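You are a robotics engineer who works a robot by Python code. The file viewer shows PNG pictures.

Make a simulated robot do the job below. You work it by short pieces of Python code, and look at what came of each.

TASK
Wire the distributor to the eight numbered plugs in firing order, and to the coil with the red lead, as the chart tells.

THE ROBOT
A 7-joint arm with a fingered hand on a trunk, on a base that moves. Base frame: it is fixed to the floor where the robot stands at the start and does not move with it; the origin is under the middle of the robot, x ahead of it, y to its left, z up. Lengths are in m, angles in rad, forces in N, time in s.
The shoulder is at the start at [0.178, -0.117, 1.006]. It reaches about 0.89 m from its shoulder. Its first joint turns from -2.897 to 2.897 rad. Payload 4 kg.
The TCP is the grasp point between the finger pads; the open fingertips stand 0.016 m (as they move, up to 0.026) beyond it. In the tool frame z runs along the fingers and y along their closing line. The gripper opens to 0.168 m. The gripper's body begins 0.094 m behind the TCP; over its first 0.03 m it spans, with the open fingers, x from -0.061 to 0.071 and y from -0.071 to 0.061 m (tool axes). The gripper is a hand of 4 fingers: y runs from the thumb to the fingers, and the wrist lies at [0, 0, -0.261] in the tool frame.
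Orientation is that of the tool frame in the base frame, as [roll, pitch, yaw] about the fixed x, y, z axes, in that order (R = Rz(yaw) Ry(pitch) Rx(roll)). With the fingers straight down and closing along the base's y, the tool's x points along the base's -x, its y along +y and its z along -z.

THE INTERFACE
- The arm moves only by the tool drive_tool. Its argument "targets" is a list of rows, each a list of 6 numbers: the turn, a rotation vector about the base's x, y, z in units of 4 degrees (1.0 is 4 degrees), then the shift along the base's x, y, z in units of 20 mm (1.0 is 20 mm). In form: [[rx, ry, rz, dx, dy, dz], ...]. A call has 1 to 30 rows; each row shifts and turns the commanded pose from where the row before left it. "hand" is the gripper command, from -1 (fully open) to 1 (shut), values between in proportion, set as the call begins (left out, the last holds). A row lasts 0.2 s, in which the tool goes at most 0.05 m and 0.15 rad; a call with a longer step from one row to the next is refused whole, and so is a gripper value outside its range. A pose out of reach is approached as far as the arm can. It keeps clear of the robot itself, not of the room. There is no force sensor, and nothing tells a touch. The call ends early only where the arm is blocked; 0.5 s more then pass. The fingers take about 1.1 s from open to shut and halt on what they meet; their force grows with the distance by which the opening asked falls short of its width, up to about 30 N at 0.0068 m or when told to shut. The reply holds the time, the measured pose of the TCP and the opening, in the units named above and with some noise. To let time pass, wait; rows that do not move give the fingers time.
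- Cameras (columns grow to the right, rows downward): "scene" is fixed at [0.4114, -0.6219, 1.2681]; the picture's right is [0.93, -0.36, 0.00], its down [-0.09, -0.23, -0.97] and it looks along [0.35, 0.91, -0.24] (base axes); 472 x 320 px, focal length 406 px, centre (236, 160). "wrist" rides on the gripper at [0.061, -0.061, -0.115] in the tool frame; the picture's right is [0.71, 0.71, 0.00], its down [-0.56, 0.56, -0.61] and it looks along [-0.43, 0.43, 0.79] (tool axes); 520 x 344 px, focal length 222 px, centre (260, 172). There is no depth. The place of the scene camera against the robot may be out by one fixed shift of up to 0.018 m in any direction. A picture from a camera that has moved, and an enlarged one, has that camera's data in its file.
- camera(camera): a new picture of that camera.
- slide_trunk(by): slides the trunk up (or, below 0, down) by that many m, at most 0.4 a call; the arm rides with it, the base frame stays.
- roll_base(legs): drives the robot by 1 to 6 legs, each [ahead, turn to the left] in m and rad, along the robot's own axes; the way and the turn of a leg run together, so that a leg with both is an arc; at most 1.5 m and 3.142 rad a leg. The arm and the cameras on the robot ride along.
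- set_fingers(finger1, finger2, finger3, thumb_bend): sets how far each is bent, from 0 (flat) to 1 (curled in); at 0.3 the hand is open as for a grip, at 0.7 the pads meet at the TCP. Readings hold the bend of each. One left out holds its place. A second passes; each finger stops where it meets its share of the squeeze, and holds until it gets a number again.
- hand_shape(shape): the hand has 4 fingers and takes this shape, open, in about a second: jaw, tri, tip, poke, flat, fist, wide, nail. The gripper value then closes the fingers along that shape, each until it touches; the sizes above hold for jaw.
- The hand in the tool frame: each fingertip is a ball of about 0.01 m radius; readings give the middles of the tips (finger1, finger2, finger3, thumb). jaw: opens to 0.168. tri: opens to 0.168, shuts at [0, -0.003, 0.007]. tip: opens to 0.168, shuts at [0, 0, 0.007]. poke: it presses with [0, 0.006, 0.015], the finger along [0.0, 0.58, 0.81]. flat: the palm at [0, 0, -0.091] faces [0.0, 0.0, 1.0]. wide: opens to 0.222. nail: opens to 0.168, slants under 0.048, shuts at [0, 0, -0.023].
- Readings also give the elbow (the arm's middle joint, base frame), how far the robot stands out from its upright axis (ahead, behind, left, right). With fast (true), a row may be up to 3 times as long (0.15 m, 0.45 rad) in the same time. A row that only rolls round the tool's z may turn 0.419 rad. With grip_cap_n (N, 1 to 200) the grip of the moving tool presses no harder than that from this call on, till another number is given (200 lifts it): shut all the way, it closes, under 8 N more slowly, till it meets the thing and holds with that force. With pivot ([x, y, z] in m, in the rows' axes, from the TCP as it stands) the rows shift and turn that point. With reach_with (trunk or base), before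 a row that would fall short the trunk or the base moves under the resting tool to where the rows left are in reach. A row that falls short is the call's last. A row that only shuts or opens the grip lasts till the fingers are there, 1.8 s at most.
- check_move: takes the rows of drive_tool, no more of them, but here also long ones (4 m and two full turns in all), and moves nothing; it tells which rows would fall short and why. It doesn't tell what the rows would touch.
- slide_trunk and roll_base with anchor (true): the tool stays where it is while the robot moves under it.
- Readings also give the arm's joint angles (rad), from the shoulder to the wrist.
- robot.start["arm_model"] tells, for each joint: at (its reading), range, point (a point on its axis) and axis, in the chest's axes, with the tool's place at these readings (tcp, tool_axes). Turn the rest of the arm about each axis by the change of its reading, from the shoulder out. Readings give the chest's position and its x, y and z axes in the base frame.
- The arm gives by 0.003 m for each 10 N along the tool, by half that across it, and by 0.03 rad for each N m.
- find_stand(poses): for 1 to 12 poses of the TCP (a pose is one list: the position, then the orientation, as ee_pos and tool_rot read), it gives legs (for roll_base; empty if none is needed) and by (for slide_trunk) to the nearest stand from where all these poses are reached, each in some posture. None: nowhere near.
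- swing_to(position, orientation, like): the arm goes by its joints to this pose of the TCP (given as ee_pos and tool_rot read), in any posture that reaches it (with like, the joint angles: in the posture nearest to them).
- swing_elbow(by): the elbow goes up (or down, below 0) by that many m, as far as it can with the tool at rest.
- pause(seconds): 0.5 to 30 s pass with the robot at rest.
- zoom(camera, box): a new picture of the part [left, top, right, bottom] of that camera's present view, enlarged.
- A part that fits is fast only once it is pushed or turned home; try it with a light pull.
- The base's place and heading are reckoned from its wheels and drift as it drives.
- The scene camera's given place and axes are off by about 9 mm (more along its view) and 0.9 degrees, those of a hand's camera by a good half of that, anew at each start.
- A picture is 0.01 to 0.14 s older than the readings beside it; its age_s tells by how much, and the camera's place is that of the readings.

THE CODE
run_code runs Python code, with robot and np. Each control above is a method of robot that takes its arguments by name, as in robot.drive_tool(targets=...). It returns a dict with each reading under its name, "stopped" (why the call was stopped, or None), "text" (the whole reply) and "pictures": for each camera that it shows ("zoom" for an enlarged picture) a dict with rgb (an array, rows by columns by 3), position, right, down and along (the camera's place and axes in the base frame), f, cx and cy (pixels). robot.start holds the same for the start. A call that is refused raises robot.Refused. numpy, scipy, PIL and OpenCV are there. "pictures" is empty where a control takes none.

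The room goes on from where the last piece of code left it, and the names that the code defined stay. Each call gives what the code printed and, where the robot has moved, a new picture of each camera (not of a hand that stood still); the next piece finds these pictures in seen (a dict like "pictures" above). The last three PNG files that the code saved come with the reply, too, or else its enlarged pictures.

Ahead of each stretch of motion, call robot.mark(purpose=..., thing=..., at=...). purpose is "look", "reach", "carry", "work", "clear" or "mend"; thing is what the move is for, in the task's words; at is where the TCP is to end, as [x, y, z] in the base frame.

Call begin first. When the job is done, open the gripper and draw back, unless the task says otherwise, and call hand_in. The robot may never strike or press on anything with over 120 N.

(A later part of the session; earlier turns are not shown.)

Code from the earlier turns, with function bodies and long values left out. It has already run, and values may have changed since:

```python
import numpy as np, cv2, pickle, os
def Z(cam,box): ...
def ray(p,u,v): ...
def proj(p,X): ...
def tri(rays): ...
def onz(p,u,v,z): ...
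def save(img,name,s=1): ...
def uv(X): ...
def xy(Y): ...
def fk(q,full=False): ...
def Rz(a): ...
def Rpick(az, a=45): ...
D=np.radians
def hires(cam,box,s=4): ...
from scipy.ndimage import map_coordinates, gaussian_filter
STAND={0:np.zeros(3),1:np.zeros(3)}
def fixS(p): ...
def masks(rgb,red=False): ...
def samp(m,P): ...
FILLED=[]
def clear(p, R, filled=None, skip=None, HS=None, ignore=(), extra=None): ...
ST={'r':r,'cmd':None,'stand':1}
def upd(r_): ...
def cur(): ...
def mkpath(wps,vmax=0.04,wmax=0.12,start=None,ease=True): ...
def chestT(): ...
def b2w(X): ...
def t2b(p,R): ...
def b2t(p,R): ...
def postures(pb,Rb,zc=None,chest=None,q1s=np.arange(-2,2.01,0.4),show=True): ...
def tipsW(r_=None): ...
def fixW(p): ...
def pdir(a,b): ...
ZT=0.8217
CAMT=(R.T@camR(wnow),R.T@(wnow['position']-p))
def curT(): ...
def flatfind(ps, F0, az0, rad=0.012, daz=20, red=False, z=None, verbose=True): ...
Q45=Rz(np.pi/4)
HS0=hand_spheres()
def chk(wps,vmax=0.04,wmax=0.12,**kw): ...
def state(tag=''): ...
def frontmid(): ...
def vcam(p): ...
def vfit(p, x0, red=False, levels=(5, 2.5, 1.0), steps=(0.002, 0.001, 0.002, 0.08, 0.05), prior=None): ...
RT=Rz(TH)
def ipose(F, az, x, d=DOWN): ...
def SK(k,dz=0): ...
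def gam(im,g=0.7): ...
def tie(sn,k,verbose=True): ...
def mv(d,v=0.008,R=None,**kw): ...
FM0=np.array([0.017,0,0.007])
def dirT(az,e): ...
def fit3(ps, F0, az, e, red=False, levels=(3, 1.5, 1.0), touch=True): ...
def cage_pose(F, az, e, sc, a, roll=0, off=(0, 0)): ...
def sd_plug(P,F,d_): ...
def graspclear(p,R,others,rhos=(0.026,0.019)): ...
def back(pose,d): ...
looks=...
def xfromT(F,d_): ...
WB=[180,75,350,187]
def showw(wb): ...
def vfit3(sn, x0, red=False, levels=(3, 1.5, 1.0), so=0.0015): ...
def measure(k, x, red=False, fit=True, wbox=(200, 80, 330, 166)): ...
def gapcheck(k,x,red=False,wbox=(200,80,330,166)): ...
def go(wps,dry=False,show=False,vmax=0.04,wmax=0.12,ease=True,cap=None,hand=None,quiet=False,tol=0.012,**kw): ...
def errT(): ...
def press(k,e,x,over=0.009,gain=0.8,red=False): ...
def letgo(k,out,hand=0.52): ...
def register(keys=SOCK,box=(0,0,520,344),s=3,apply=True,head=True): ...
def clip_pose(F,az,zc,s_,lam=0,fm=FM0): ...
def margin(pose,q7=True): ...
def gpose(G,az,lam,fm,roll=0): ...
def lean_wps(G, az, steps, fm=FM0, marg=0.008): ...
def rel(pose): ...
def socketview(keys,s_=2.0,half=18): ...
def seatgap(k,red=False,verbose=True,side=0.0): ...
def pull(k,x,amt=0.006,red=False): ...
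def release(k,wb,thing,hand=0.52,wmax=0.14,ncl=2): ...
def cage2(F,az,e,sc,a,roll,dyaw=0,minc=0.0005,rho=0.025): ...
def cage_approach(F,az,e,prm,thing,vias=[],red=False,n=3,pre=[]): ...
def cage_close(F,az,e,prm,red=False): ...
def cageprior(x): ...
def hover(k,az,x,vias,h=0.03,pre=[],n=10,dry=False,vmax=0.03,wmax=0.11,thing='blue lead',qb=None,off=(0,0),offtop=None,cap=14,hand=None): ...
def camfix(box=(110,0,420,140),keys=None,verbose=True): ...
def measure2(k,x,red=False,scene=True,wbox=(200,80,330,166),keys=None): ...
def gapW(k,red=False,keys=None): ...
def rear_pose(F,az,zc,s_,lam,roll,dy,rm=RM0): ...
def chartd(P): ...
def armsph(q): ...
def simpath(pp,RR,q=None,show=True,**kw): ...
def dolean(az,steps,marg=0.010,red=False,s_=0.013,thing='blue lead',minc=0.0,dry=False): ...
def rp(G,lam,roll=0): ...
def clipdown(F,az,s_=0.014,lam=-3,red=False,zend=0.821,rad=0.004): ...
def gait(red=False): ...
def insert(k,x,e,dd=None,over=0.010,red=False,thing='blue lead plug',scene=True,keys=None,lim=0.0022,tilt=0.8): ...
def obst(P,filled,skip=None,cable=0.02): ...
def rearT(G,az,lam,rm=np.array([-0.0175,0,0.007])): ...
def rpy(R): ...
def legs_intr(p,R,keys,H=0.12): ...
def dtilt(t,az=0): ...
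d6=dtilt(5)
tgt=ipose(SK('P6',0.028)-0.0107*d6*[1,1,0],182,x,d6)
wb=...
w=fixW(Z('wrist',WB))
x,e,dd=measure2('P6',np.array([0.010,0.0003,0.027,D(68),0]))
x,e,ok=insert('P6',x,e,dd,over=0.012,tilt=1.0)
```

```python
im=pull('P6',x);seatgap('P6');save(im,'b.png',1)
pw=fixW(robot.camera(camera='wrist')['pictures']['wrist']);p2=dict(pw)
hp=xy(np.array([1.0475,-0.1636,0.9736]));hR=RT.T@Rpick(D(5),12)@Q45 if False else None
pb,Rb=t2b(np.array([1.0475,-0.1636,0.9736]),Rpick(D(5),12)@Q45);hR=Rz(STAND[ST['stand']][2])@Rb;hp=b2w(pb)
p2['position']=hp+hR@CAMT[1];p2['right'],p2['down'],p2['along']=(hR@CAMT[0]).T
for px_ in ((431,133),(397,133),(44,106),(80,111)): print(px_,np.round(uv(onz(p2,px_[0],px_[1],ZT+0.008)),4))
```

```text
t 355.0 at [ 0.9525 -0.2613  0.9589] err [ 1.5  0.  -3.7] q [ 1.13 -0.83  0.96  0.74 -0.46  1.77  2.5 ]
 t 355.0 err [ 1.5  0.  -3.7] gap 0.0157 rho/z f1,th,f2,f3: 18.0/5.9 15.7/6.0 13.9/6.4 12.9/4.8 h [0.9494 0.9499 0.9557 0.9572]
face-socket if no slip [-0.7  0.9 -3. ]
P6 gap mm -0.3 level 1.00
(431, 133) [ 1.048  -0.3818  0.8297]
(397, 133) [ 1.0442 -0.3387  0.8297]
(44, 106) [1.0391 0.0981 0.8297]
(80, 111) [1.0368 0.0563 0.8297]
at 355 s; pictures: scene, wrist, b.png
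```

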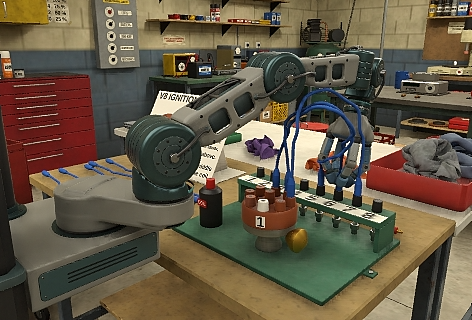

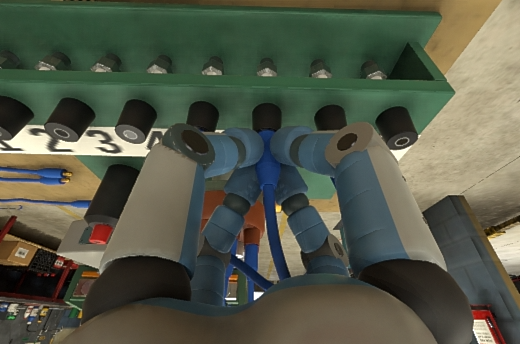

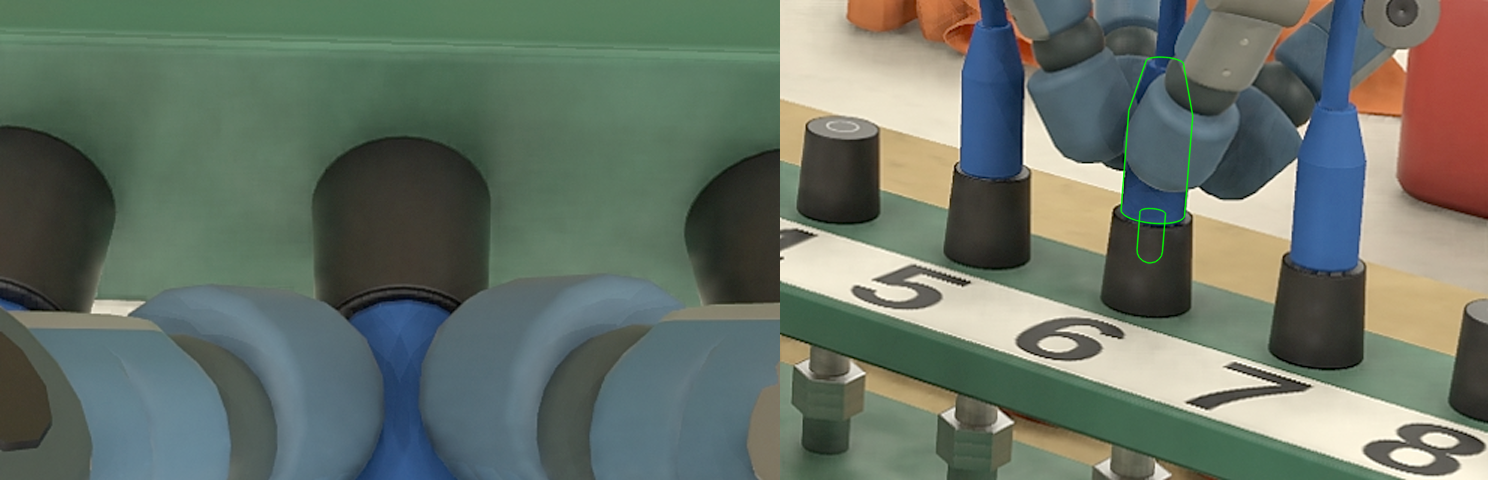

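```python
FILLED2=FILLED+['P6']
def scanpick(F,az,steps,marg=0.008,filled=None,q7sign=None,s_=0.014):
    G=np.array([F[0],F[1],0.83])-s_*dirT(az,0)
    poses=[clip_pose(F,az,0.855,0.014,-3),clip_pose(F,az,0.831,0.014,-3)]+[b2t(*w[:2]) for w in lean_wps(G,az,steps,FM0,marg)]
    for ps_ in poses:
        L=postures(*t2b(*ps_),q1s=np.arange(-1.2,2.01,0.4),show=False);o=[]
        for m,q in L:
            ex=armsph(q);c=clear(*ps_,filled=filled,extra=ex,ignore=('table',));o.append('%.1f:m%.2f c%.0f%s/%s q7 %.1f'%(q[0],m,c[0]*1000,c[1],c[2],q[6]))
        print(np.round(ps_[0],3),' | '.join(o))
st=((0,0,0,0,0),(12,0,0,0,0),(26,0,0,0,0),(42,0,0,0,0),(55,0,0,0,0),(66,0,0,0,0))
scanpick(np.array([1.048,-0.382,0.83]),D(-85),st,filled=FILLED2)
print()
scanpick(np.array([1.039,0.098,0.83]),D(87),st,filled=FILLED2)
```

```text
[ 1.045 -0.352  0.863] 0.4:m0.25 c12rail/f2 q7 -2.4 | 0.8:m0.27 c12rail/f2 q7 -2.3
[ 1.045 -0.352  0.839] 0.4:m0.05 c12rail/f2 q7 -3.0 | 0.8:m0.19 c12rail/f2 q7 -2.8
[ 1.045 -0.351  0.842] 0.4:m0.03 c-18plugT5/arm q7 -2.2 | 0.8:m0.10 c12rail/f2 q7 -2.9
[ 1.045 -0.35   0.848] 0.0:m0.00 c11rail/f2 q7 3.0 | 0.8:m0.02 c-12plugT4/arm q7 2.3
[ 1.045 -0.35   0.853] -0.4:m0.18 c11rail/f2 q7 2.8
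[ 1.045 -0.351  0.856] -0.4:m0.05 c5plugP5/arm q7 3.0
[ 1.045 -0.353  0.859] 0.4:m0.05 c0plugP5/arm q7 -2.9
[ 1.046 -0.355  0.862] 0.0:m0.05 c-9rail/arm q7 -2.9 | 0.4:m0.11 c-9rail/arm q7 -2.9

[1.037 0.067 0.863] -1.2:m0.77 c6rail/f3 q7 0.6 | -0.8:m1.01 c6rail/f3 q7 0.7 | -0.4:m0.95 c6rail/f3 q7 0.8 | 0.0:m0.92 c6rail/f3 q7 1.0 | 0.4:m1.04 c6rail/f3 q7 1.1 | 0.8:m0.19 c6rail/f3 q7 0.1
[1.037 0.067 0.839] -1.2:m0.81 c6rail/f3 q7 0.6 | -0.8:m1.07 c6rail/f3 q7 0.7 | -0.4:m0.95 c6rail/f3 q7 0.8 | 0.0:m0.91 c6rail/f3 q7 1.0 | 0.4:m1.08 c6rail/f3 q7 1.1 | 0.8:m0.10 c6rail/f3 q7 0.1
[1.037 0.067 0.842] -1.2:m0.80 c6rail/f3 q7 0.7 | -0.8:m1.05 c6rail/f3 q7 0.7 | -0.4:m0.94 c6rail/f3 q7 0.8 | 0.0:m0.89 c6rail/f3 q7 1.0 | 0.4:m1.05 c6rail/f3 q7 1.1 | 0.8:m0.03 c6rail/f3 q7 0.0
[1.037 0.066 0.848] -0.8:m1.01 c5rail/f3 q7 0.9 | -0.4:m0.96 c5rail/f3 q7 0.9 | 0.0:m0.86 c5rail/f3 q7 1.0 | 0.4:m0.96 c5rail/f3 q7 1.2 | 0.8:m1.10 c5rail/f3 q7 1.3
[1.037 0.066 0.853] -0.8:m0.50 c5rail/f3 q7 1.2 | -0.4:m0.78 c5rail/f3 q7 1.0 | 0.0:m0.84 c5rail/f3 q7 1.0 | 0.4:m0.86 c5rail/f3 q7 1.2 | 0.8:m0.83 c5rail/f3 q7 1.4
[1.037 0.067 0.856] -0.4:m0.31 c4rail/f3 q7 1.2 | 0.0:m0.49 c4rail/f3 q7 1.1 | 0.4:m0.53 c4rail/f3 q7 1.2 | 0.8:m0.51 c4rail/f3 q7 1.4
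[1.037 0.069 0.859] 0.0:m0.19 c-31plugP5/arm q7 1.2 | 0.4:m0.27 c-24plugP5/arm q7 1.2 | 0.8:m0.26 c-22plugP5/arm q7 1.4
[1.038 0.071 0.862] 0.4:m0.05 c-44plugP5/arm q7 1.3 | 0.8:m0.05 c-44plugP5/arm q7 1.5
at 355 s; pictures: none, as the robot has not moved
```

```python
Fr=np.array([1.039,0.098,0.83]);azr=D(87)
def scan2(F,az,steps,marg=0.008,filled=None,s_=0.014,q1s=(0,0.4,0.8,1.2)):
    G=np.array([F[0],F[1],0.83])-s_*dirT(az,0)
    for stp,w in zip(steps,lean_wps(G,az,steps,FM0,marg)):
        ps_=b2t(*w[:2]);L=postures(*t2b(*ps_),q1s=q1s,show=False);o=[]
        for m,q in L:
            ex=armsph(q);c=clear(*ps_,filled=filled,extra=ex,ignore=('table',));o.append('%.1f:m%.2f c%.0f%s/%s'%(q[0],m,c[0]*1000,c[1],c[2]))
        print(stp,np.round(ps_[0],3),' | '.join(o))
for al,yw in ((0.04,0),(0.06,0),(0.02,-20),(0.03,-35),(0.0,-50),(0.02,-50),(0.02,-70)):
    scan2(Fr,azr,((55,0,al*0.7,0,yw*0.7),(66,0,al,0,yw)),filled=FILLED2)
for lam in (-3,5,10):
    ps_=clip_pose(Fr,azr,0.831,0.014,lam);P=HS0[0]@ps_[1].T+ps_[0];print(lam,(chartd(P)-HS0[1]).min(),clear(*ps_,ignore=('table',)))
```

```text
(55, 0, 0.027999999999999997, 0, 0.0) [1.039 0.097 0.855] 0.0:m0.25 c-16plugP5/arm | 0.4:m0.31 c-12plugP5/arm | 0.8:m0.30 c-12plugP5/arm
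(66, 0, 0.04, 0, 0) [1.04  0.111 0.86 ] 0.0:m0.02 c-37plugP5/arm | 0.4:m0.12 c-32plugP5/arm | 0.8:m0.12 c-35plugP5/arm
(55, 0, 0.041999999999999996, 0, 0.0) [1.04  0.11  0.855] 0.0:m0.27 c-5plugP5/arm | 0.4:m0.33 c-2plugP5/arm | 0.8:m0.32 c-3plugP5/arm
(66, 0, 0.06, 0, 0) [1.041 0.131 0.86 ] 0.0:m0.07 c-23plugP5/arm | 0.4:m0.14 c-18plugP5/arm | 0.8:m0.15 c-18plugP5/arm
(55, 0, 0.013999999999999999, 0, -14.0) [1.034 0.083 0.855] 0.0:m0.41 c-30P2/arm | 0.4:m0.45 c-30P2/arm | 0.8:m0.49 c-30P2/arm | 1.2:m0.50 c-30P2/arm
(66, 0, 0.02, 0, -20) [1.034 0.092 0.86 ] 0.0:m0.27 c-64P2/arm | 0.4:m0.30 c-64P2/arm | 0.8:m0.35 c-64P2/arm | 1.2:m0.41 c-64P2/arm
(55, 0, 0.020999999999999998, 0, -24.5) [1.032 0.091 0.855] 0.0:m0.48 c-38P2/arm | 0.4:m0.52 c-38P2/arm | 0.8:m0.60 c-38P2/arm | 1.2:m0.65 c-38P2/arm
(66, 0, 0.03, 0, -35) [1.032 0.103 0.86 ] 0.0:m0.32 c-47P1/arm | 0.4:m0.33 c-47P1/arm | 0.8:m0.45 c-47P1/arm | 1.2:m0.60 c-47P1/arm
(55, 0, 0.0, 0, -35.0) [1.029 0.072 0.855] 0.0:m0.36 c-37P2/arm | 0.4:m0.35 c-37P2/arm | 0.8:m0.50 c-37P2/arm | 1.2:m0.76 c-37P2/arm
(66, 0, 0.0, 0, -50) [1.028 0.076 0.86 ] 0.0:m0.16 c-45rail/palm | 0.4:m0.16 c-45rail/palm | 0.8:m0.32 c-45rail/palm | 1.2:m0.57 c-45rail/palm
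(55, 0, 0.013999999999999999, 0, -35.0) [1.029 0.086 0.855] 0.0:m0.34 c-33P1/arm | 0.4:m0.34 c-33P1/arm | 0.8:m0.51 c-33P1/arm | 1.2:m0.79 c-33P1/arm
(66, 0, 0.02, 0, -50) [1.029 0.096 0.86 ] 0.0:m0.14 c-42rail/palm | 0.4:m0.17 c-42rail/palm | 0.8:m0.34 c-42rail/palm | 1.2:m0.60 c-42rail/palm
(55, 0, 0.013999999999999999, 0, -49.0) [1.027 0.088 0.855] 0.0:m0.13 c-29rail/palm | 0.4:m0.16 c-29rail/palm | 0.8:m0.35 c-29rail/palm | 1.2:m0.63 c-29rail/palm
(66, 0, 0.02, 0, -70) [1.027 0.1   0.86 ] 0.4:m0.09 c-21rail/arm | 1.2:m0.10 c-21rail/arm
-3 0.019580222166676577 (0.006, 'rail', 'f3')
5 0.03642286976123963 (0.0053, 'rail', 'f3')
10 0.04848877465187696 (0.0051, 'rail', 'f3')
at 355 s; pictures: none, as the robot has not moved
```

```python
ps=fixS(hires('scene',(200,20,420,170),4))
im=gam(ps['rgb'],0.6).copy();q=np.array(ST['r']['joint angles']);P,r_=armsph(q)
for p_,rr in zip(P,r_):
    X=xy(p_);c=proj(ps,X);cv2.circle(im,(int(c[0]),int(c[1])),int(rr*ps['f']/((X-ps['position'])@ps['along'])),(255,255,0),1)
_,_,pts,axs=fk(q,True);c_,Rc=chestT();pts=b2w(pts@Rc.T+c_)
for i,X in enumerate(pts):
    c=proj(ps,X);cv2.circle(im,(int(c[0]),int(c[1])),4,(255,0,0),-1);cv2.putText(im,str(i+1),(int(c[0])+5,int(c[1])),0,0.6,(255,0,0),2)
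save(im,'a.png',1)
for al,du,yw,rl in ((0.04,0.04,0,0),(0.04,0.06,0,0),(0.04,0.03,10,0),(0.04,0.0,15,0),(0.02,0.0,20,0),(0.04,0.06,10,0),(0.04,0,0,-15),(0.04,0,0,15)):
    scan2(Fr,azr,((55,rl*0.7,al*0.7,du*0.7,yw*0.7),(66,rl,al,du,yw)),filled=FILLED2)
```

```text
(55, 0.0, 0.027999999999999997, 0.027999999999999997, 0.0) [1.067 0.097 0.855] 0.0:m0.15 c-1plugP5/arm | 0.4:m0.25 c4plugP5/arm | 0.8:m0.20 c1plugP5/arm
(66, 0, 0.04, 0.04, 0) [1.08  0.111 0.86 ] 
(55, 0.0, 0.027999999999999997, 0.041999999999999996, 0.0) [1.081 0.097 0.855] 0.0:m0.08 c11plugP5/arm | 0.4:m0.20 c16plugP5/arm
(66, 0, 0.04, 0.06, 0) [1.1   0.111 0.86 ] 
(55, 0.0, 0.027999999999999997, 0.020999999999999998, 7.0) [1.062 0.097 0.855] 0.4:m0.04 c13plugP5/arm
(66, 0, 0.04, 0.03, 10) [1.072 0.111 0.86 ] 
(55, 0.0, 0.027999999999999997, 0.0, 10.5) [1.042 0.097 0.855] 0.4:m0.04 c7board/f3
(66, 0, 0.04, 0.0, 15) [1.043 0.111 0.86 ] 
(55, 0.0, 0.013999999999999999, 0.0, 14.0) [1.042 0.083 0.855] 
(66, 0, 0.02, 0.0, 20) [1.043 0.091 0.86 ] 
(55, 0.0, 0.027999999999999997, 0.041999999999999996, 7.0) [1.083 0.097 0.855] 
(66, 0, 0.04, 0.06, 10) [1.102 0.111 0.86 ] 
(55, -10.5, 0.027999999999999997, 0.0, 0.0) [1.04  0.096 0.859] 0.0:m0.36 c-17P2/arm | 0.4:m0.41 c-17P2/arm | 0.8:m0.44 c-17P2/arm | 1.2:m0.41 c-24plugP5/arm
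(66, -15, 0.04, 0, 0) [1.042 0.11  0.871] 0.0:m0.16 c-44plugP5/arm | 0.4:m0.22 c-50plugP5/arm | 0.8:m0.26 c-52plugP5/arm | 1.2:m0.27 c-54plugP5/arm
(55, 10.5, 0.027999999999999997, 0.0, 0.0) [1.038 0.097 0.859] 0.4:m0.07 c10rail/f3
(66, 15, 0.04, 0, 0) [1.037 0.111 0.871]
at 355 s; pictures: a.png
```

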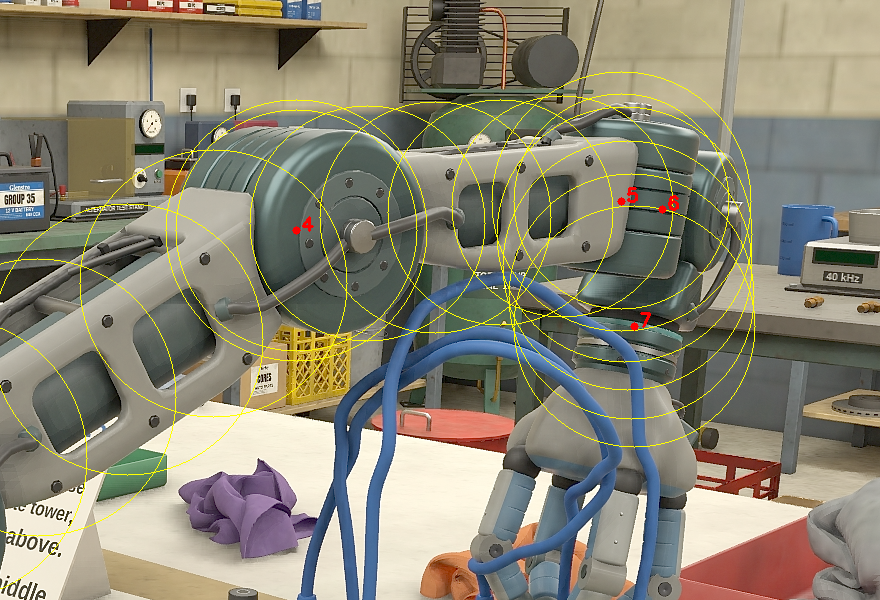

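```python
p_,R_=curT();p_=p_+errT()
pre=[(p_+[0.012,0,0.016],R_,0.012),(p_+[0.04,0,0.035],Rpick(D(2),-10)@Q45,0.02),(np.array([1.04,-0.245,0.99]),Rpick(D(6),4)@Q45,0.03)]
hv=clip_pose(Fr,azr,0.857,0.014,2);top=clip_pose(Fr+[0.008,-0.025,0],azr-D(10),0.905,0.014,6)
wb=[t2b(*w[:2])+tuple(w[2:]) for w in pre]+[t2b(np.array([1.06,-0.13,0.97]),Rpick(D(35),9)@Q45),t2b(*top),t2b(*hv)+(0.02,)]
go(wb,dry=True,show=True,wmax=0.14)
if chk(wb,wmax=0.14) and ST['chart']>0.015:
    robot.mark(purpose='clear',thing='plug seated in plug 6',at=[float(v) for v in wb[2][0]])
    upd(robot.drive_tool(targets=[[0,0,0,0,0,0]],hand=0.54));FILLED.append('P6')
    go(wb[:3],wmax=0.14)
    robot.mark(purpose='reach',thing='red lead',at=[float(v) for v in wb[-1][0]])
    go(wb[3:],wmax=0.14,hand=0.695,cap=14);state()
    pw,ps=looks(Fr-0.012*dirT(azr,0));Fr,azr,im,sc_=flatfind([pw],Fr,azr,rad=0.012,daz=12,red=True);save(im,'a.png',1.5)
    for k in FILLED: seatgap(k)
```

```text
0 [ 1.13 -0.84  0.95  0.74 -0.46  1.77  2.5 ] 0.0 (0.011, 'P6', 'f1')
4 [ 1.04 -0.75  0.89  0.7  -0.39  1.7   2.41] 0.0 (0.02, 'plugP5', 'f3')
8 [ 1.22 -1.06  0.97  0.61 -0.57  1.44  2.35] 0.0 (0.0577, 'plugP5', 'f3')
12 [ 1.18 -1.25  1.09  0.51 -0.7   1.42  2.17] 0.0 (0.0476, 'P2', 'f3')
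16 [ 1.07 -1.31  1.28  0.32 -0.77  1.47  1.95] 0.0 (0.0144, 'rail', 'f3')
18 [ 1.03 -1.31  1.4   0.19 -0.76  1.52  1.88] 0.0003 (0.0054, 'rail', 'f3')
n 18 ikerr 0.0003 worst (0.0054, 'rail', 'f3', 18) chart (0.029, 'cam', 18) table 0.024 q [ 1.03 -1.31  1.4   0.19 -0.76  1.52  1.88]
n 18 ikerr 0.0003 worst (0.0054, 'rail', 'f3', 18) chart (0.029, 'cam', 18) table 0.024 q [ 1.03 -1.31  1.4   0.19 -0.76  1.52  1.88]
every row is in reach
t 358.3 at [ 1.0425 -0.2441  0.9891] err [ 2.5  0.9 -0.9] q [ 1.19 -0.93  0.96  0.58 -0.47  1.52  2.47]
t 361.3 at [1.039  0.0679 0.862 ] err [ 1.6  1.1 -1.4] q [ 1.01 -1.27  1.4   0.19 -0.84  1.52  1.94]
 t 361.3 err [ 1.6  1.1 -1.4] gap 0.0258 rho/z f1,th,f2,f3: 21.4/6.2 22.0/7.8 22.3/5.7 21.5/5.7 h [0.8565 0.8549 0.8557 0.8556]
plug at 1.0396 0.1052 az 88.1 score 0.39
T6 gap mm -0.1 level 1.00
P7 gap mm 0.2 level 1.00
P5 gap mm -0.0 level 1.00
T5 gap mm -3.0 level 1.00
T4 gap mm 0.5 level 1.00
P6 gap mm -0.2 level 1.00
at 361 s; pictures: scene, wrist, a.png
```

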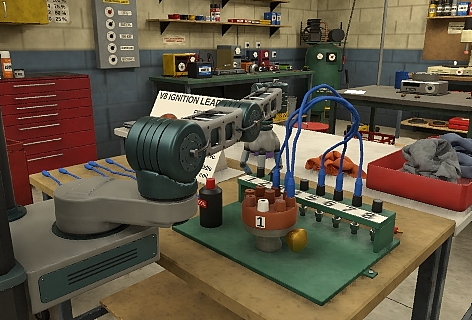

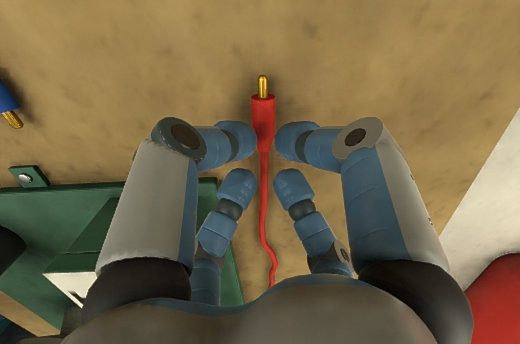

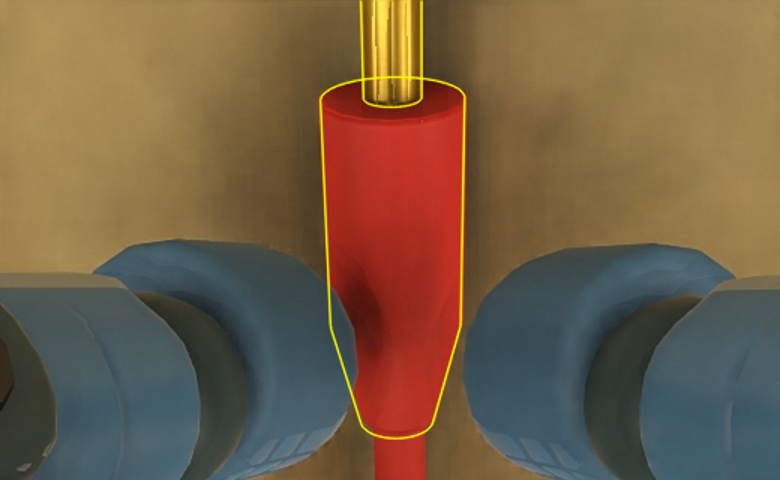

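```python
fm=frontmid();print(fm)
def pickplan(F,az,st1,st2,lam=0,s_=0.014,zend=0.821,marg=0.008,fm=FM0):
    ps_=[t2b(*clip_pose(F,az,z,s_,lam,fm)) for z in (0.841,zend)]
    G=np.array([F[0],F[1],0.831])-s_*dirT(az,0)
    wl=lean_wps(G,az,tuple(st1)+tuple(st2),FM0,marg)
    return [ps_[0]+(0.012,),ps_[1]+(0.006,)],wl[:len(st1)],wl[len(st1):]
st1=((1,0,0,0,0),(12,0,0.004,0.002,0),(26,0,0.016,0.004,0),(42,0,0.032,0.006,0));st2=((50,0,0.044,0.007,0),(58,0,0.055,0.008,0))
A,B,C_=pickplan(Fr,azr,st1,st2,fm=fm)
go(A+B+C_,dry=True,show=True,wmax=0.1)
rows,pp,RR=mkpath(A+B+C_,0.04,0.1);print(len(rows));print(robot.check_move(targets=rows[:30].tolist())['text'])
```

```text
[ 0.0152 -0.0001  0.007 ]
0 [ 1.01 -1.27  1.39  0.2  -0.84  1.53  1.94] 0.0 (0.0054, 'rail', 'f3')
4 [ 0.96 -1.25  1.53  0.04 -0.81  1.57  1.93] 0.0002 (0.0095, 'rail', 'f3')
8 [ 1.11 -1.36  1.24  0.56 -0.54  1.24  1.6 ] 0.0 (0.009, 'rail', 'f3')
12 [ 1.06 -1.12  1.22  0.75 -0.96  0.86  1.73] 0.0 (0.0148, 'rail', 'f3')
16 [ 0.94 -0.88  1.37  0.75 -1.24  0.52  1.72] 0.0 (0.0127, 'plugP5', 'arm')
17 [ 0.92 -0.84  1.4   0.74 -1.28  0.48  1.71] 0.0 (0.0055, 'plugP5', 'arm')
n 17 ikerr 0.0006 worst (0.0054, 'rail', 'f3', 0) chart (0.016, 'cam', 2) table -0.010 q [ 0.92 -0.84  1.4   0.74 -1.28  0.48  1.71]
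17
every row is in reach
fingertips at the last pose, as now bent (base frame): [[0.917, 0.566, 0.869], [0.923, 0.551, 0.843], [0.894, 0.539, 0.843], [0.887, 0.555, 0.869]]
at 361 s; pictures: scene, wrist
```

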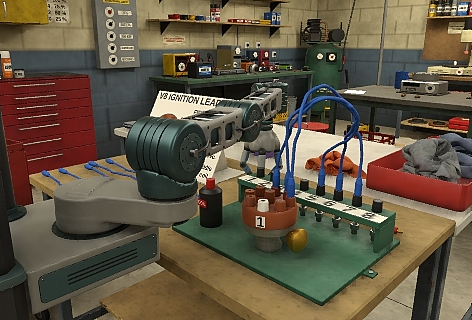

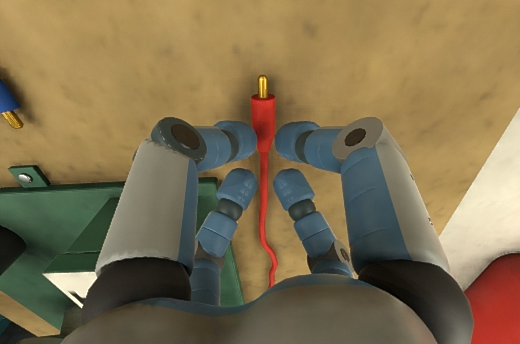

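```python
def rho(i): 
    ft=np.array(ST['r']['fingertips']);return np.hypot(*ft[i,:2])*1000
def flatpick(F,az,st1,st2,thing,red=False,lam=0,zend=0.821,s_=0.014,wmax=0.11,marg=0.008,hmax=0.8325):
    fm=frontmid();off=cur()[0]-ST['cmd'][0];off[2]=np.clip(off[2],-0.001,0.001)
    A,B,C_=pickplan(F,az,st1,st2,lam=lam,s_=s_,zend=zend,marg=marg,fm=fm)
    A=[(w[0]-off,)+w[1:] for w in A];B=[(w[0]-off*[1,1,0],)+w[1:] for w in B];C_=[(w[0]-off*[1,1,0],)+w[1:] for w in C_]
    robot.mark(purpose='reach',thing=thing,at=[float(v) for v in A[-1][0]])
    go(A,tol=0.02);state('down')
    if max(tipsW()[[0,3],2])>hmax or rho(0)+rho(3)<45.5: print('not clipped');return None
    robot.mark(purpose='carry',thing=thing,at=[float(v) for v in C_[-1][0]])
    go(B,wmax=wmax);state('lean')
    if rho(0)+rho(3)<45: print('slipped');return None
    upd(robot.set_fingers(finger2=0.674,finger3=0.674));state('catch')
    go(C_,wmax=wmax);state('lean2')
    w=fixW(Z('wrist',WB));a0=D(st2[-1][0]-14);x,im=vfit(w,np.r_[frontmid()+s_*pdir(a0,0),a0,0],red=red,levels=(3,1.2));save(im,'a.png',1.5);return x
x=flatpick(Fr,azr,st1,st2,'red lead',red=True)
save(Z('scene',[210,110,310,190])['rgb'],'c.png',1.5)
```

```text
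t 362.9 at [1.0383 0.0777 0.8374] err [1.2 2.7 8.4] q [ 1.09 -1.45  1.51  0.09 -0.24  1.53  1.44]
down t 362.9 err [1.2 2.7 8.4] gap 0.0268 rho/z f1,th,f2,f3: 22.1/6.8 22.0/5.9 22.3/5.7 21.5/5.7 h [0.8309 0.8316 0.8316 0.8314]
not clipped
at 363 s; pictures: scene, wrist, c.png
```

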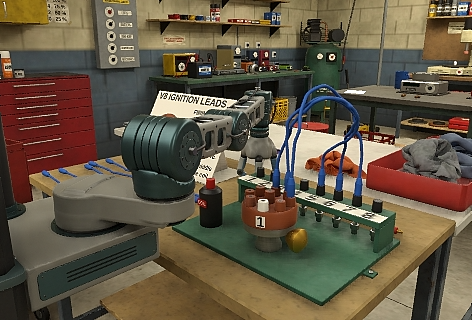

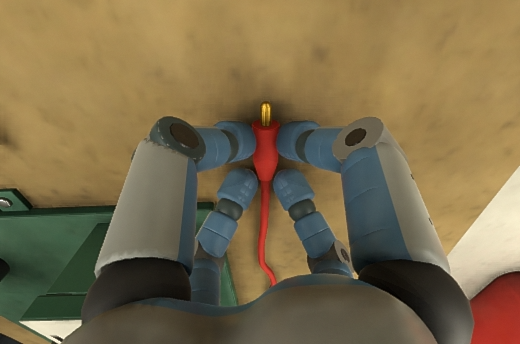

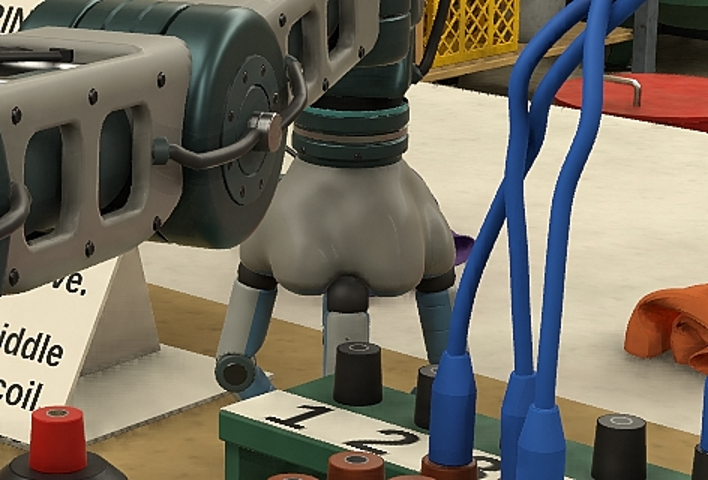

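```python
def leanpart(F,az,st1,st2,thing,red=False,s_=0.014,wmax=0.11,marg=0.008):
    fm=frontmid();p_,R_=curT();G=p_+R_@Q45.T@fm;wl=lean_wps(G,az,tuple(st1)+tuple(st2),fm,marg);B,C_=wl[:len(st1)],wl[len(st1):]
    robot.mark(purpose='carry',thing=thing,at=[float(v) for v in C_[-1][0]])
    go(B,wmax=wmax);state('lean')
    w=fixW(Z('wrist',WB));b,g=masks(w['rgb'],red);pt=vcam(w);a0=D(st1[-1][0]-12);c=proj(pt,frontmid()+0.004*pdir(a0,0))
    lev=samp(gaussian_filter(b,3),np.array([c]))[0];print('plug colour between the tips %.2f'%lev)
    if lev<0.4: save(w['rgb'],'a.png',1.5);print('slipped');return None
    upd(robot.set_fingers(finger2=0.674,finger3=0.674));state('catch')
    go(C_,wmax=wmax);state('lean2')
    w=fixW(Z('wrist',WB));a0=D(st2[-1][0]-14);x,im=vfit(w,np.r_[frontmid()+s_*pdir(a0,0),a0,0],red=red,levels=(3,1.2));save(im,'a.png',1.5);return x
x=leanpart(Fr,azr,st1,st2,'red lead',red=True)
save(Z('scene',[210,110,310,190])['rgb'],'c.png',1.5)
```

```text
t 365.1 at [1.046  0.1077 0.8544] err [ 1.8  1.  -1.9] q [ 1.04 -1.05  1.29  0.74 -1.07  0.7   1.73]
lean t 365.1 err [ 1.8  1.  -1.9] gap 0.0256 rho/z f1,th,f2,f3: 20.9/6.6 22.0/5.9 23.1/5.6 22.4/7.3 h [0.8595 0.8602 0.8392 0.8384]
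plug colour between the tips 0.53
catch t 366.4 err [ 1.8  1.2 -2.1] gap 0.0154 rho/z f1,th,f2,f3: 20.9/6.6 22.0/5.9 15.4/7.0 14.7/6.5 h [0.8593 0.86   0.8419 0.8425]
t 367.8 at [1.0474 0.1336 0.8579] err [ 0.4  1.8 -2.2] q [ 0.92 -0.84  1.41  0.74 -1.26  0.48  1.7 ]
lean2 t 367.8 err [ 0.4  1.8 -2.2] gap 0.0153 rho/z f1,th,f2,f3: 20.9/6.6 22.0/5.9 15.4/7.0 17.2/7.4 h [0.867  0.8677 0.8452 0.8438]
F [ 0.0229 -0.0008  0.0189] a 40.7 b -0.4 | s14 up4.1 r15.9 | s14 up4.8 r15.9 | s33 up-12.9 r17.4 | s34 up-14.2 r18.4 score 0.31
at 368 s; pictures: scene, wrist, a.png, c.png
```

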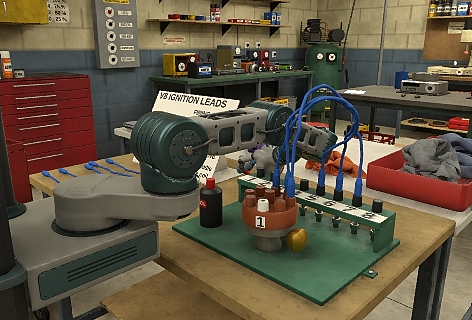

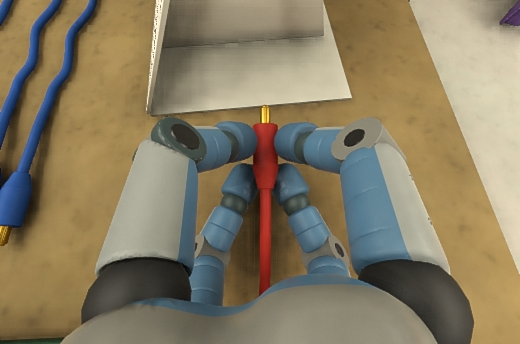

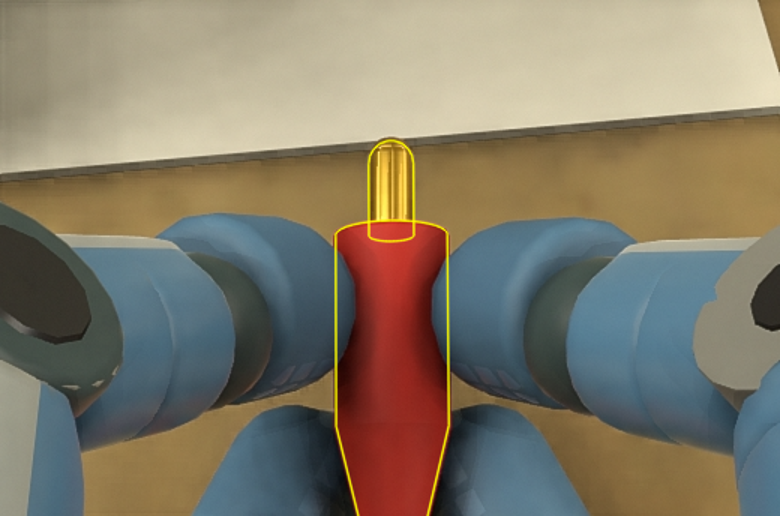

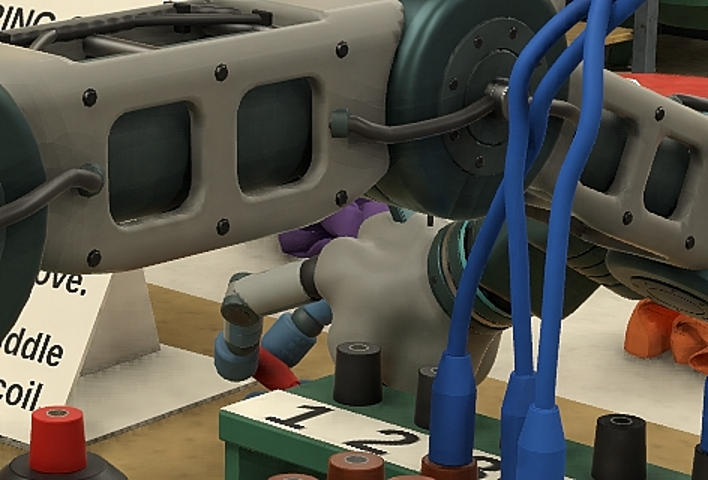

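```python
def gait(red=False,f1=0.68,th=0.66):
    upd(robot.set_fingers(finger1=0.615,thumb_bend=0.615));state();im0=Z('wrist',WB)['rgb']
    upd(robot.set_fingers(finger1=f1,thumb_bend=th));state()
    w=fixW(Z('wrist',WB));x,im=vfit(w,np.array([0.016,0,0.024,D(54),0]),red=red);save(np.hstack([im0,im]),'a.png',1.5);return x
x=gait(red=True)
```

```text
t 368.7 err [ 0.3  2.  -2.3] gap 0.0244 rho/z f1,th,f2,f3: 27.2/6.6 28.7/7.0 15.4/7.0 15.6/7.0 h [0.8702 0.8714 0.8451 0.8447]
 t 370.0 err [ 0.3  2.  -2.3] gap 0.0125 rho/z f1,th,f2,f3: 21.0/7.7 18.2/6.0 16.9/6.3 15.6/7.0 h [0.866  0.8654 0.8445 0.8447]
F [ 0.0164 -0.0004  0.0238] a 50.6 b -5.2 | s15 up8.7 r16.7 | s15 up8.3 r16.4 | s32 up-10.6 r14.4 | s29 up-10.6 r17.0 score 0.27
at 370 s; pictures: scene, wrist, a.png
```

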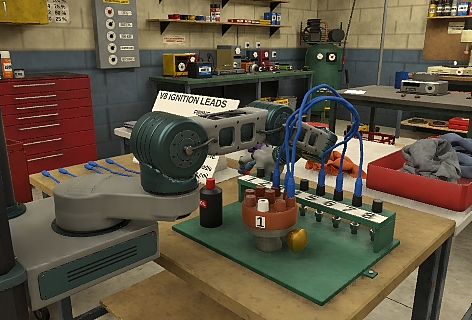

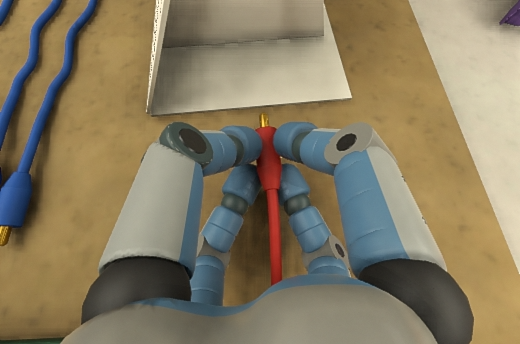

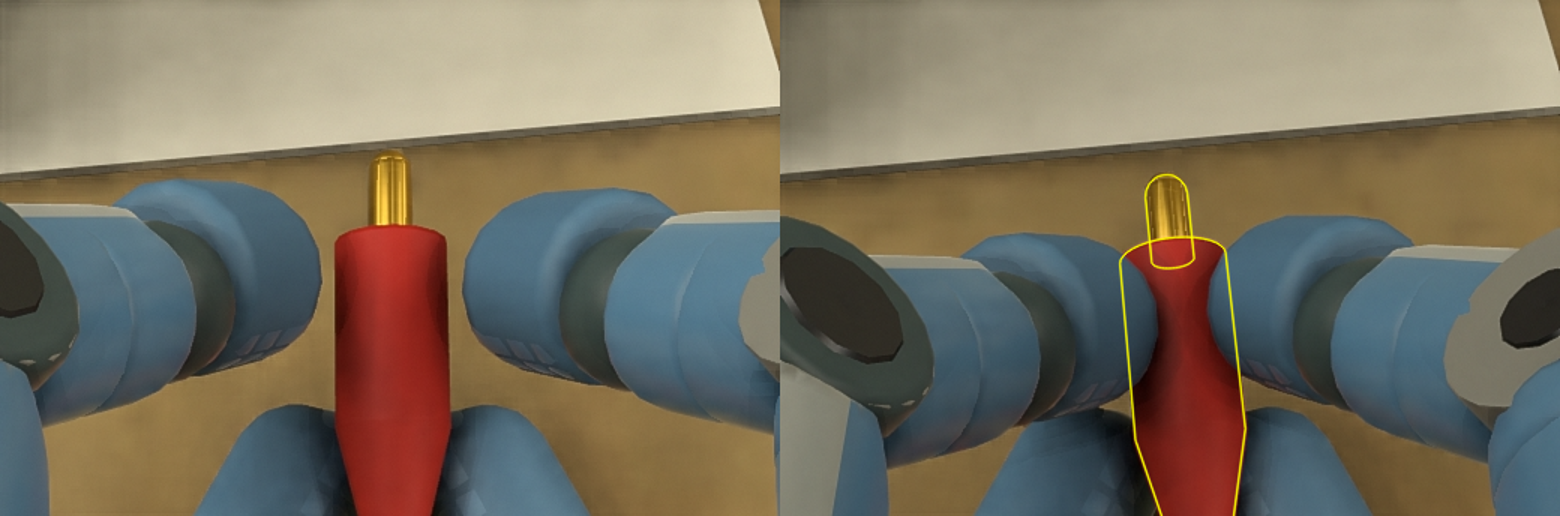

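```python
def xa(a_): return np.array([0.001+0.022*np.cos(D(a_)),0,0.007+0.020*np.sin(D(a_)),D(a_),0])
print('chest',np.round(uv(b2w(chestT()[0])),3))
for a_ in (56,70):
  for az_i in (-60,-30,0,20,40,60):
    o=[]
    for h in (0,0.05,0.1,0.15,0.2,0.25):
        m=margin(ipose(SK('coil',h),az_i,xa(a_)));o.append(None if m is None else (float(round(m[0],2)),float(round(m[1][0],1))))
    print(a_,az_i,o,clear(*ipose(SK('coil'),az_i,xa(a_)),ignore=('coil',)))
for P_,az_,lam in (((1.0,0.08,1.05),90,30),((1.0,0.08,1.12),90,30),((0.95,0.06,1.08),120,0),((0.95,0.06,1.12),120,0),((0.9,0.04,1.12),150,-20),((0.9,0.04,1.17),150,-25),((0.85,0.02,1.2),180,-34),((0.9,0.04,1.2),180,-34)):
    m=margin((np.array(P_),Rpick(D(az_),lam)@Q45));print(P_,az_,lam,None if m is None else (round(m[0],2),np.round(m[1],2)))
```

```text
chest [0.395 0.002 1.088]
56 -60 [(0.16, 0.8), (0.24, -1.6), (0.38, -1.6), (0.56, -1.6), (0.4, -1.6), (0.11, -0.4)] (0.0262, 'coilb', 'f1')
56 -30 [(0.04, -1.6), (0.09, -1.6), (0.13, -1.2), (0.13, -0.4), (0.34, -0.4), (0.47, -0.4)] (0.0262, 'coilb', 'f1')
56 0 [None, None, None, None, (0.28, 0.4), (0.38, 0.4)] (0.0262, 'coilb', 'f1')
56 20 [None, (0.04, 1.6), (0.19, 1.6), (0.19, 1.6), (0.36, 0.8), (0.53, 0.8)] (0.0262, 'coilb', 'f1')
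56 40 [None, (0.12, -0.4), (0.22, 1.6), (0.4, 1.6), (0.58, 1.6), (0.55, 0.8)] (0.0262, 'coilb', 'f1')
56 60 [(0.15, -0.4), (0.21, -0.4), (0.35, 1.6), (0.36, 1.6), (0.07, 1.6), None] (0.0262, 'coilb', 'f1')
70 -60 [(0.36, -1.6), (0.4, -1.6), (0.42, -1.6), (0.61, -1.2), (0.2, -0.0), (0.36, -0.8)] (0.0289, 'coilb', 'f1')
70 -30 [(0.16, 1.2), (0.23, -1.2), (0.34, -1.2), (0.36, -0.8), (0.42, -0.4), (0.45, -1.2)] (0.0289, 'coilb', 'f1')
70 0 [(0.11, 1.6), (0.16, 1.2), (0.2, 1.2), (0.28, 0.4), (0.35, 0.4), (0.31, 1.2)] (0.0289, 'coilb', 'f1')
70 20 [(0.19, 1.6), (0.29, 1.6), (0.28, 1.6), (0.43, 1.2), (0.48, 0.8), (0.46, 1.6)] (0.0289, 'coilb', 'f1')
70 40 [(0.2, 1.6), (0.32, 1.6), (0.47, 1.6), (0.58, 1.6), (0.51, 1.6), (0.41, 1.2)] (0.0289, 'coilb', 'f1')
70 60 [(0.31, -0.8), (0.39, 1.6), (0.55, 1.6), (0.53, 1.6), (0.11, 0.4), (0.28, 1.2)] (0.0289, 'coilb', 'f1')
(1.0, 0.08, 1.05) 90 30 (np.float64(0.22), array([ 0.4 , -0.24,  0.46,  1.39, -1.24,  1.02,  1.8 ]))
(1.0, 0.08, 1.12) 90 30 None
(0.95, 0.06, 1.08) 120 0 (np.float64(0.59), array([-0.  , -0.16,  0.04,  1.69,  0.  ,  1.42,  0.43]))
(0.95, 0.06, 1.12) 120 0 (np.float64(0.45), array([-0.  , -0.16,  0.04,  1.54,  0.  ,  1.56,  0.43]))
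(0.9, 0.04, 1.12) 150 -20 (np.float64(0.86), array([-1.2 ,  1.37, -0.01,  1.66,  0.3 ,  1.15, -0.72]))
(0.9, 0.04, 1.17) 150 -25 (np.float64(0.81), array([-1.2 ,  1.3 , -0.06,  1.56,  0.5 ,  1.19, -0.86]))
(0.85, 0.02, 1.2) 180 -34 (np.float64(0.49), array([-0.  ,  0.22, -0.85,  2.07, -0.45,  1.3 , -0.52]))
(0.9, 0.04, 1.2) 180 -34 (np.float64(0.62), array([-0.4 ,  0.95, -0.58,  1.94, -0.76,  1.14, -0.54]))
at 370 s; pictures: none, as the robot has not moved
```

```python
def PP(p,az,lam,v=None): 
    w=t2b(np.array(p,float),Rpick(D(az),lam)@Q45);return w+(v,) if v else w
wb=[PP((1.042,0.122,0.90),88,51,0.02),PP((1.005,0.09,1.02),98,25),PP((0.945,0.065,1.12),128,-6),PP((0.90,0.05,1.17),160,-26)]
go(wb,dry=True,show=True,wmax=0.13)
if chk(wb,wmax=0.13) and ST['chart']>0.015:
    robot.mark(purpose='carry',thing='red lead',at=[float(v) for v in wb[-1][0]])
    go(wb,wmax=0.13,hand=1,cap=14);state()
    w=fixW(Z('wrist',WB));x,im=vfit(w,np.array([0.014,0,0.024,D(60),0]),red=True,prior=cageprior);save(im,'a.png',1)
    ps=fixS(hires('scene',(160,0,420,240),3));save(ps['rgb'],'c.png',1.2)
```

```text
0 [ 0.92 -0.85  1.41  0.74 -1.27  0.48  1.69] 0.0 (0.0061, 'plugP5', 'arm')
4 [ 0.96 -0.95  1.09  0.8  -1.24  0.79  1.87] 0.0001 (0.0363, 'rail', 'f3')
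8 [ 0.45 -0.44  0.59  1.07 -1.46  1.28  1.95] 0.0001 (0.119, 'P1', 'f3')
12 [ 0.2  -0.3   0.29  1.23 -1.46  1.63  1.72] 0.0002 (0.1164, 'coil', 'arm')
16 [ 0.9  -1.36  0.41  0.9  -1.46  1.85  1.61] 0.0001 (0.1404, 'T1', 'arm')
18 [ 1.2  -1.7   0.53  0.69 -1.46  1.91  1.47] 0.0 (0.1677, 'T1', 'arm')
n 18 ikerr 0.0003 worst (0.0061, 'plugP5', 'arm', 0) chart (0.064, 'th', 2) table 0.009 q [ 1.2  -1.7   0.53  0.69 -1.46  1.91  1.47]
n 18 ikerr 0.0003 worst (0.0061, 'plugP5', 'arm', 0) chart (0.064, 'th', 2) table 0.009 q [ 1.2  -1.7   0.53  0.69 -1.46  1.91  1.47]
every row is in reach
t 374.3 at [0.9008 0.0525 1.1693] err [ 0.8  2.5 -0.7] q [ 1.15 -1.66  0.51  0.73 -1.48  1.91  1.51]
 t 374.3 err [ 0.8  2.5 -0.7] gap 0.0158 rho/z f1,th,f2,f3: 19.1/8.5 17.2/5.7 14.3/5.8 11.8/4.6 h [1.1558 1.1586 1.1686 1.1688]
F [ 0.0136 -0.0022  0.026 ] a 60.1 b -9.7 | s18 up8.7 r15.5 | s16 up9.1 r15.5 | s31 up-10.5 r12.7 | s28 up-8.4 r13.8 score 0.22
at 378 s; pictures: scene, wrist, a.png, c.png
```

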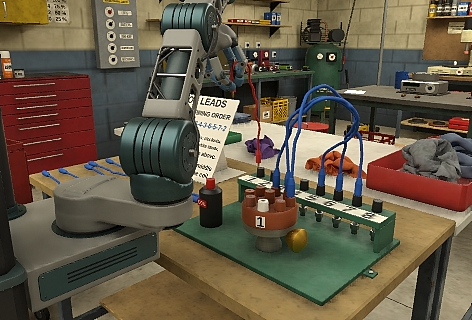

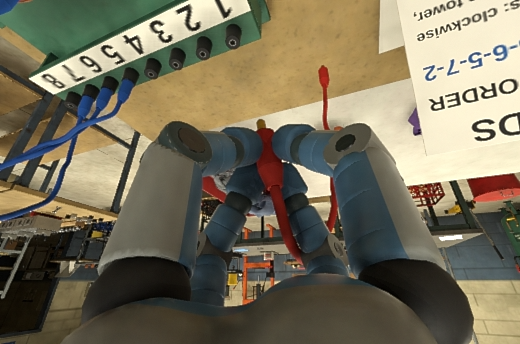

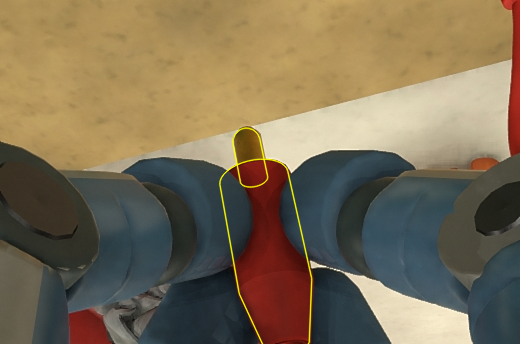

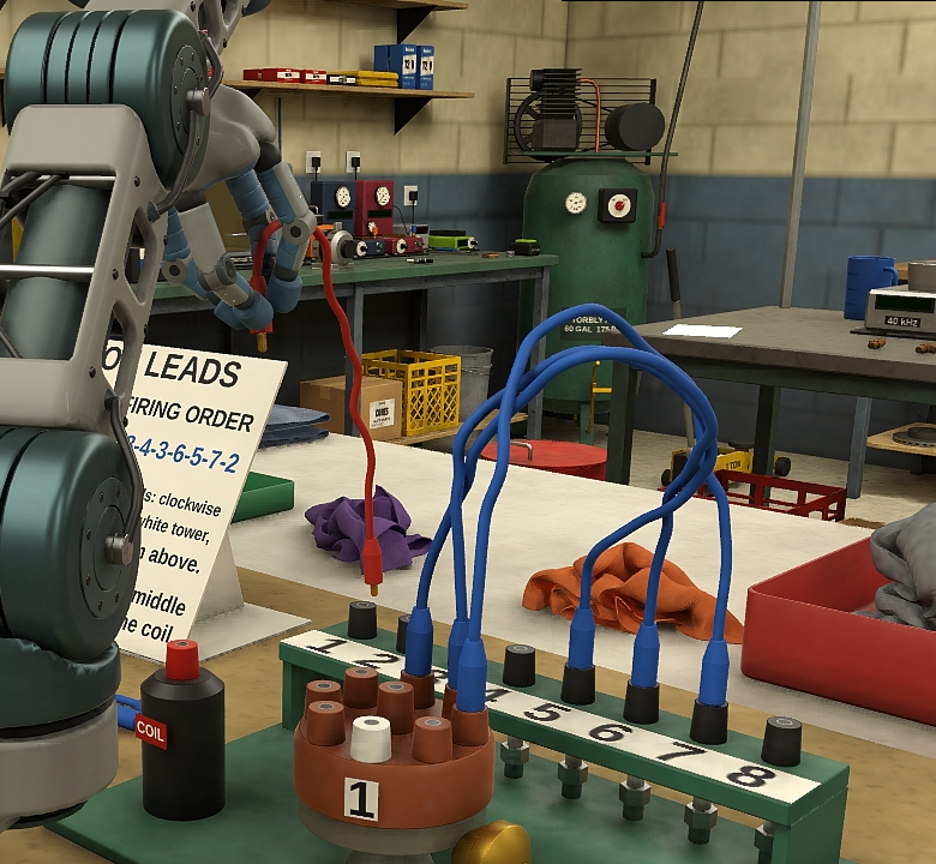

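```python
pw=fixW(seen['wrist']);psn=fixS(seen['scene'])
X=tri([ray(pw,323,66),ray(ps,374/1.2,594/1.2)]);print(X)
X=X[0] if isinstance(X,tuple) else X
print(np.round(uv(X),3))
for q1 in (0,):
    L=postures(*ST['cmd'],q1s=np.arange(-1.6,1.7,0.4))
for az_i in (-90,-60,-40,20,40,60,90):
    print(az_i);postures(*t2b(*ipose(SK('coil',0.0),az_i,np.array([0.012,0,0.026,D(64),0]))),q1s=np.arange(-1.6,2.1,0.4))
```

```text
(array([0.9498, 0.5323, 0.8826]), [np.float64(0.009050742923149113), np.float64(0.00905074292314898)])
[1.084 0.101 0.883]
[-1.6   1.79  0.14  1.33  0.21  1.21 -0.83] margin 0.57
[-1.2   1.4  -0.12  1.63  0.17  1.18 -0.81] margin 0.83
[-0.8   0.83 -0.34  1.83  0.39  1.19 -0.86] margin 0.74
[-0.4  -0.05 -0.41  1.87  1.    1.18 -1.  ] margin 0.47
[-0.   -0.85 -0.3   1.78  1.4   1.14 -1.  ] margin 0.06
[ 1.2  -1.71  0.53  0.69 -1.44  1.91  1.46] margin 0.02
-90
[-1.6   1.73  0.11  2.08  0.66  0.78  0.16] margin 0.49
[-1.2   1.32 -0.13  2.35  0.64  0.75  0.19] margin 0.21
[ 0.4  -1.45 -0.28  2.51  0.73  1.24  1.19] margin 0.06
[ 0.8  -1.83 -0.03  2.25  0.73  1.23  1.17] margin 0.31
[ 1.2  -2.16  0.22  1.96  0.85  1.23  0.98] margin 0.19
-60
[-1.6   1.89 -0.1   2.3   0.37  0.57 -0.28] margin 0.27
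[-1.2   1.54 -0.36  2.53  0.35  0.59 -0.32] margin 0.04
[ 0.8  -2.04 -0.2   2.44  0.78  1.09  0.84] margin 0.13
[ 1.2  -2.29  0.04  2.19  0.8   1.03  0.69] margin 0.06
-40
[-1.6   2.11 -0.18  2.36  0.1   0.51 -0.66] margin 0.20
[ 1.2  -2.34 -0.12  2.35  0.74  0.9   0.47] margin 0.01
20
[-0.8   2.28 -0.28  2.5  -0.75  0.89 -2.01] margin 0.06
[ 1.6  -2.09 -0.31  2.48  0.07  0.52 -0.69] margin 0.08
[ 2.   -2.3  -0.1   2.29 -0.02  0.5  -0.82] margin 0.06
40
[-0.8   2.22 -0.11  2.35 -0.78  1.01 -2.25] margin 0.14
[ 1.6  -1.79 -0.28  2.46 -0.25  0.54 -1.11] margin 0.10
[ 2.   -2.08 -0.05  2.24 -0.3   0.55 -1.19] margin 0.28
60
[-0.8   2.13  0.02  2.2  -0.79  1.13 -2.46] margin 0.23
[-0.4   1.83 -0.23  2.46 -0.77  1.17 -2.58] margin 0.10
[ 1.6  -1.59 -0.16  2.37 -0.49  0.63 -1.48] margin 0.20
[ 2.   -1.94  0.07  2.12 -0.52  0.67 -1.5 ] margin 0.42
90
[-1.2   2.29  0.43  1.67 -1.04  1.33 -2.45] margin 0.06
[-0.8   1.95  0.16  2.02 -0.75  1.3  -2.81] margin 0.20
[-0.4   1.58 -0.09  2.31 -0.65  1.28 -2.93] margin 0.07
[-0.    1.13 -0.32  2.53 -0.71  1.27 -2.83] margin 0.03
[ 1.2  -1.01 -0.17  2.4  -0.72  0.86 -1.97] margin 0.17
[ 1.6  -1.49  0.07  2.13 -0.72  0.85 -1.89] margin 0.43
[ 2.   -1.86  0.31  1.83 -0.79  0.91 -1.83] margin 0.50
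at 378 s; pictures: none, as the robot has not moved
```

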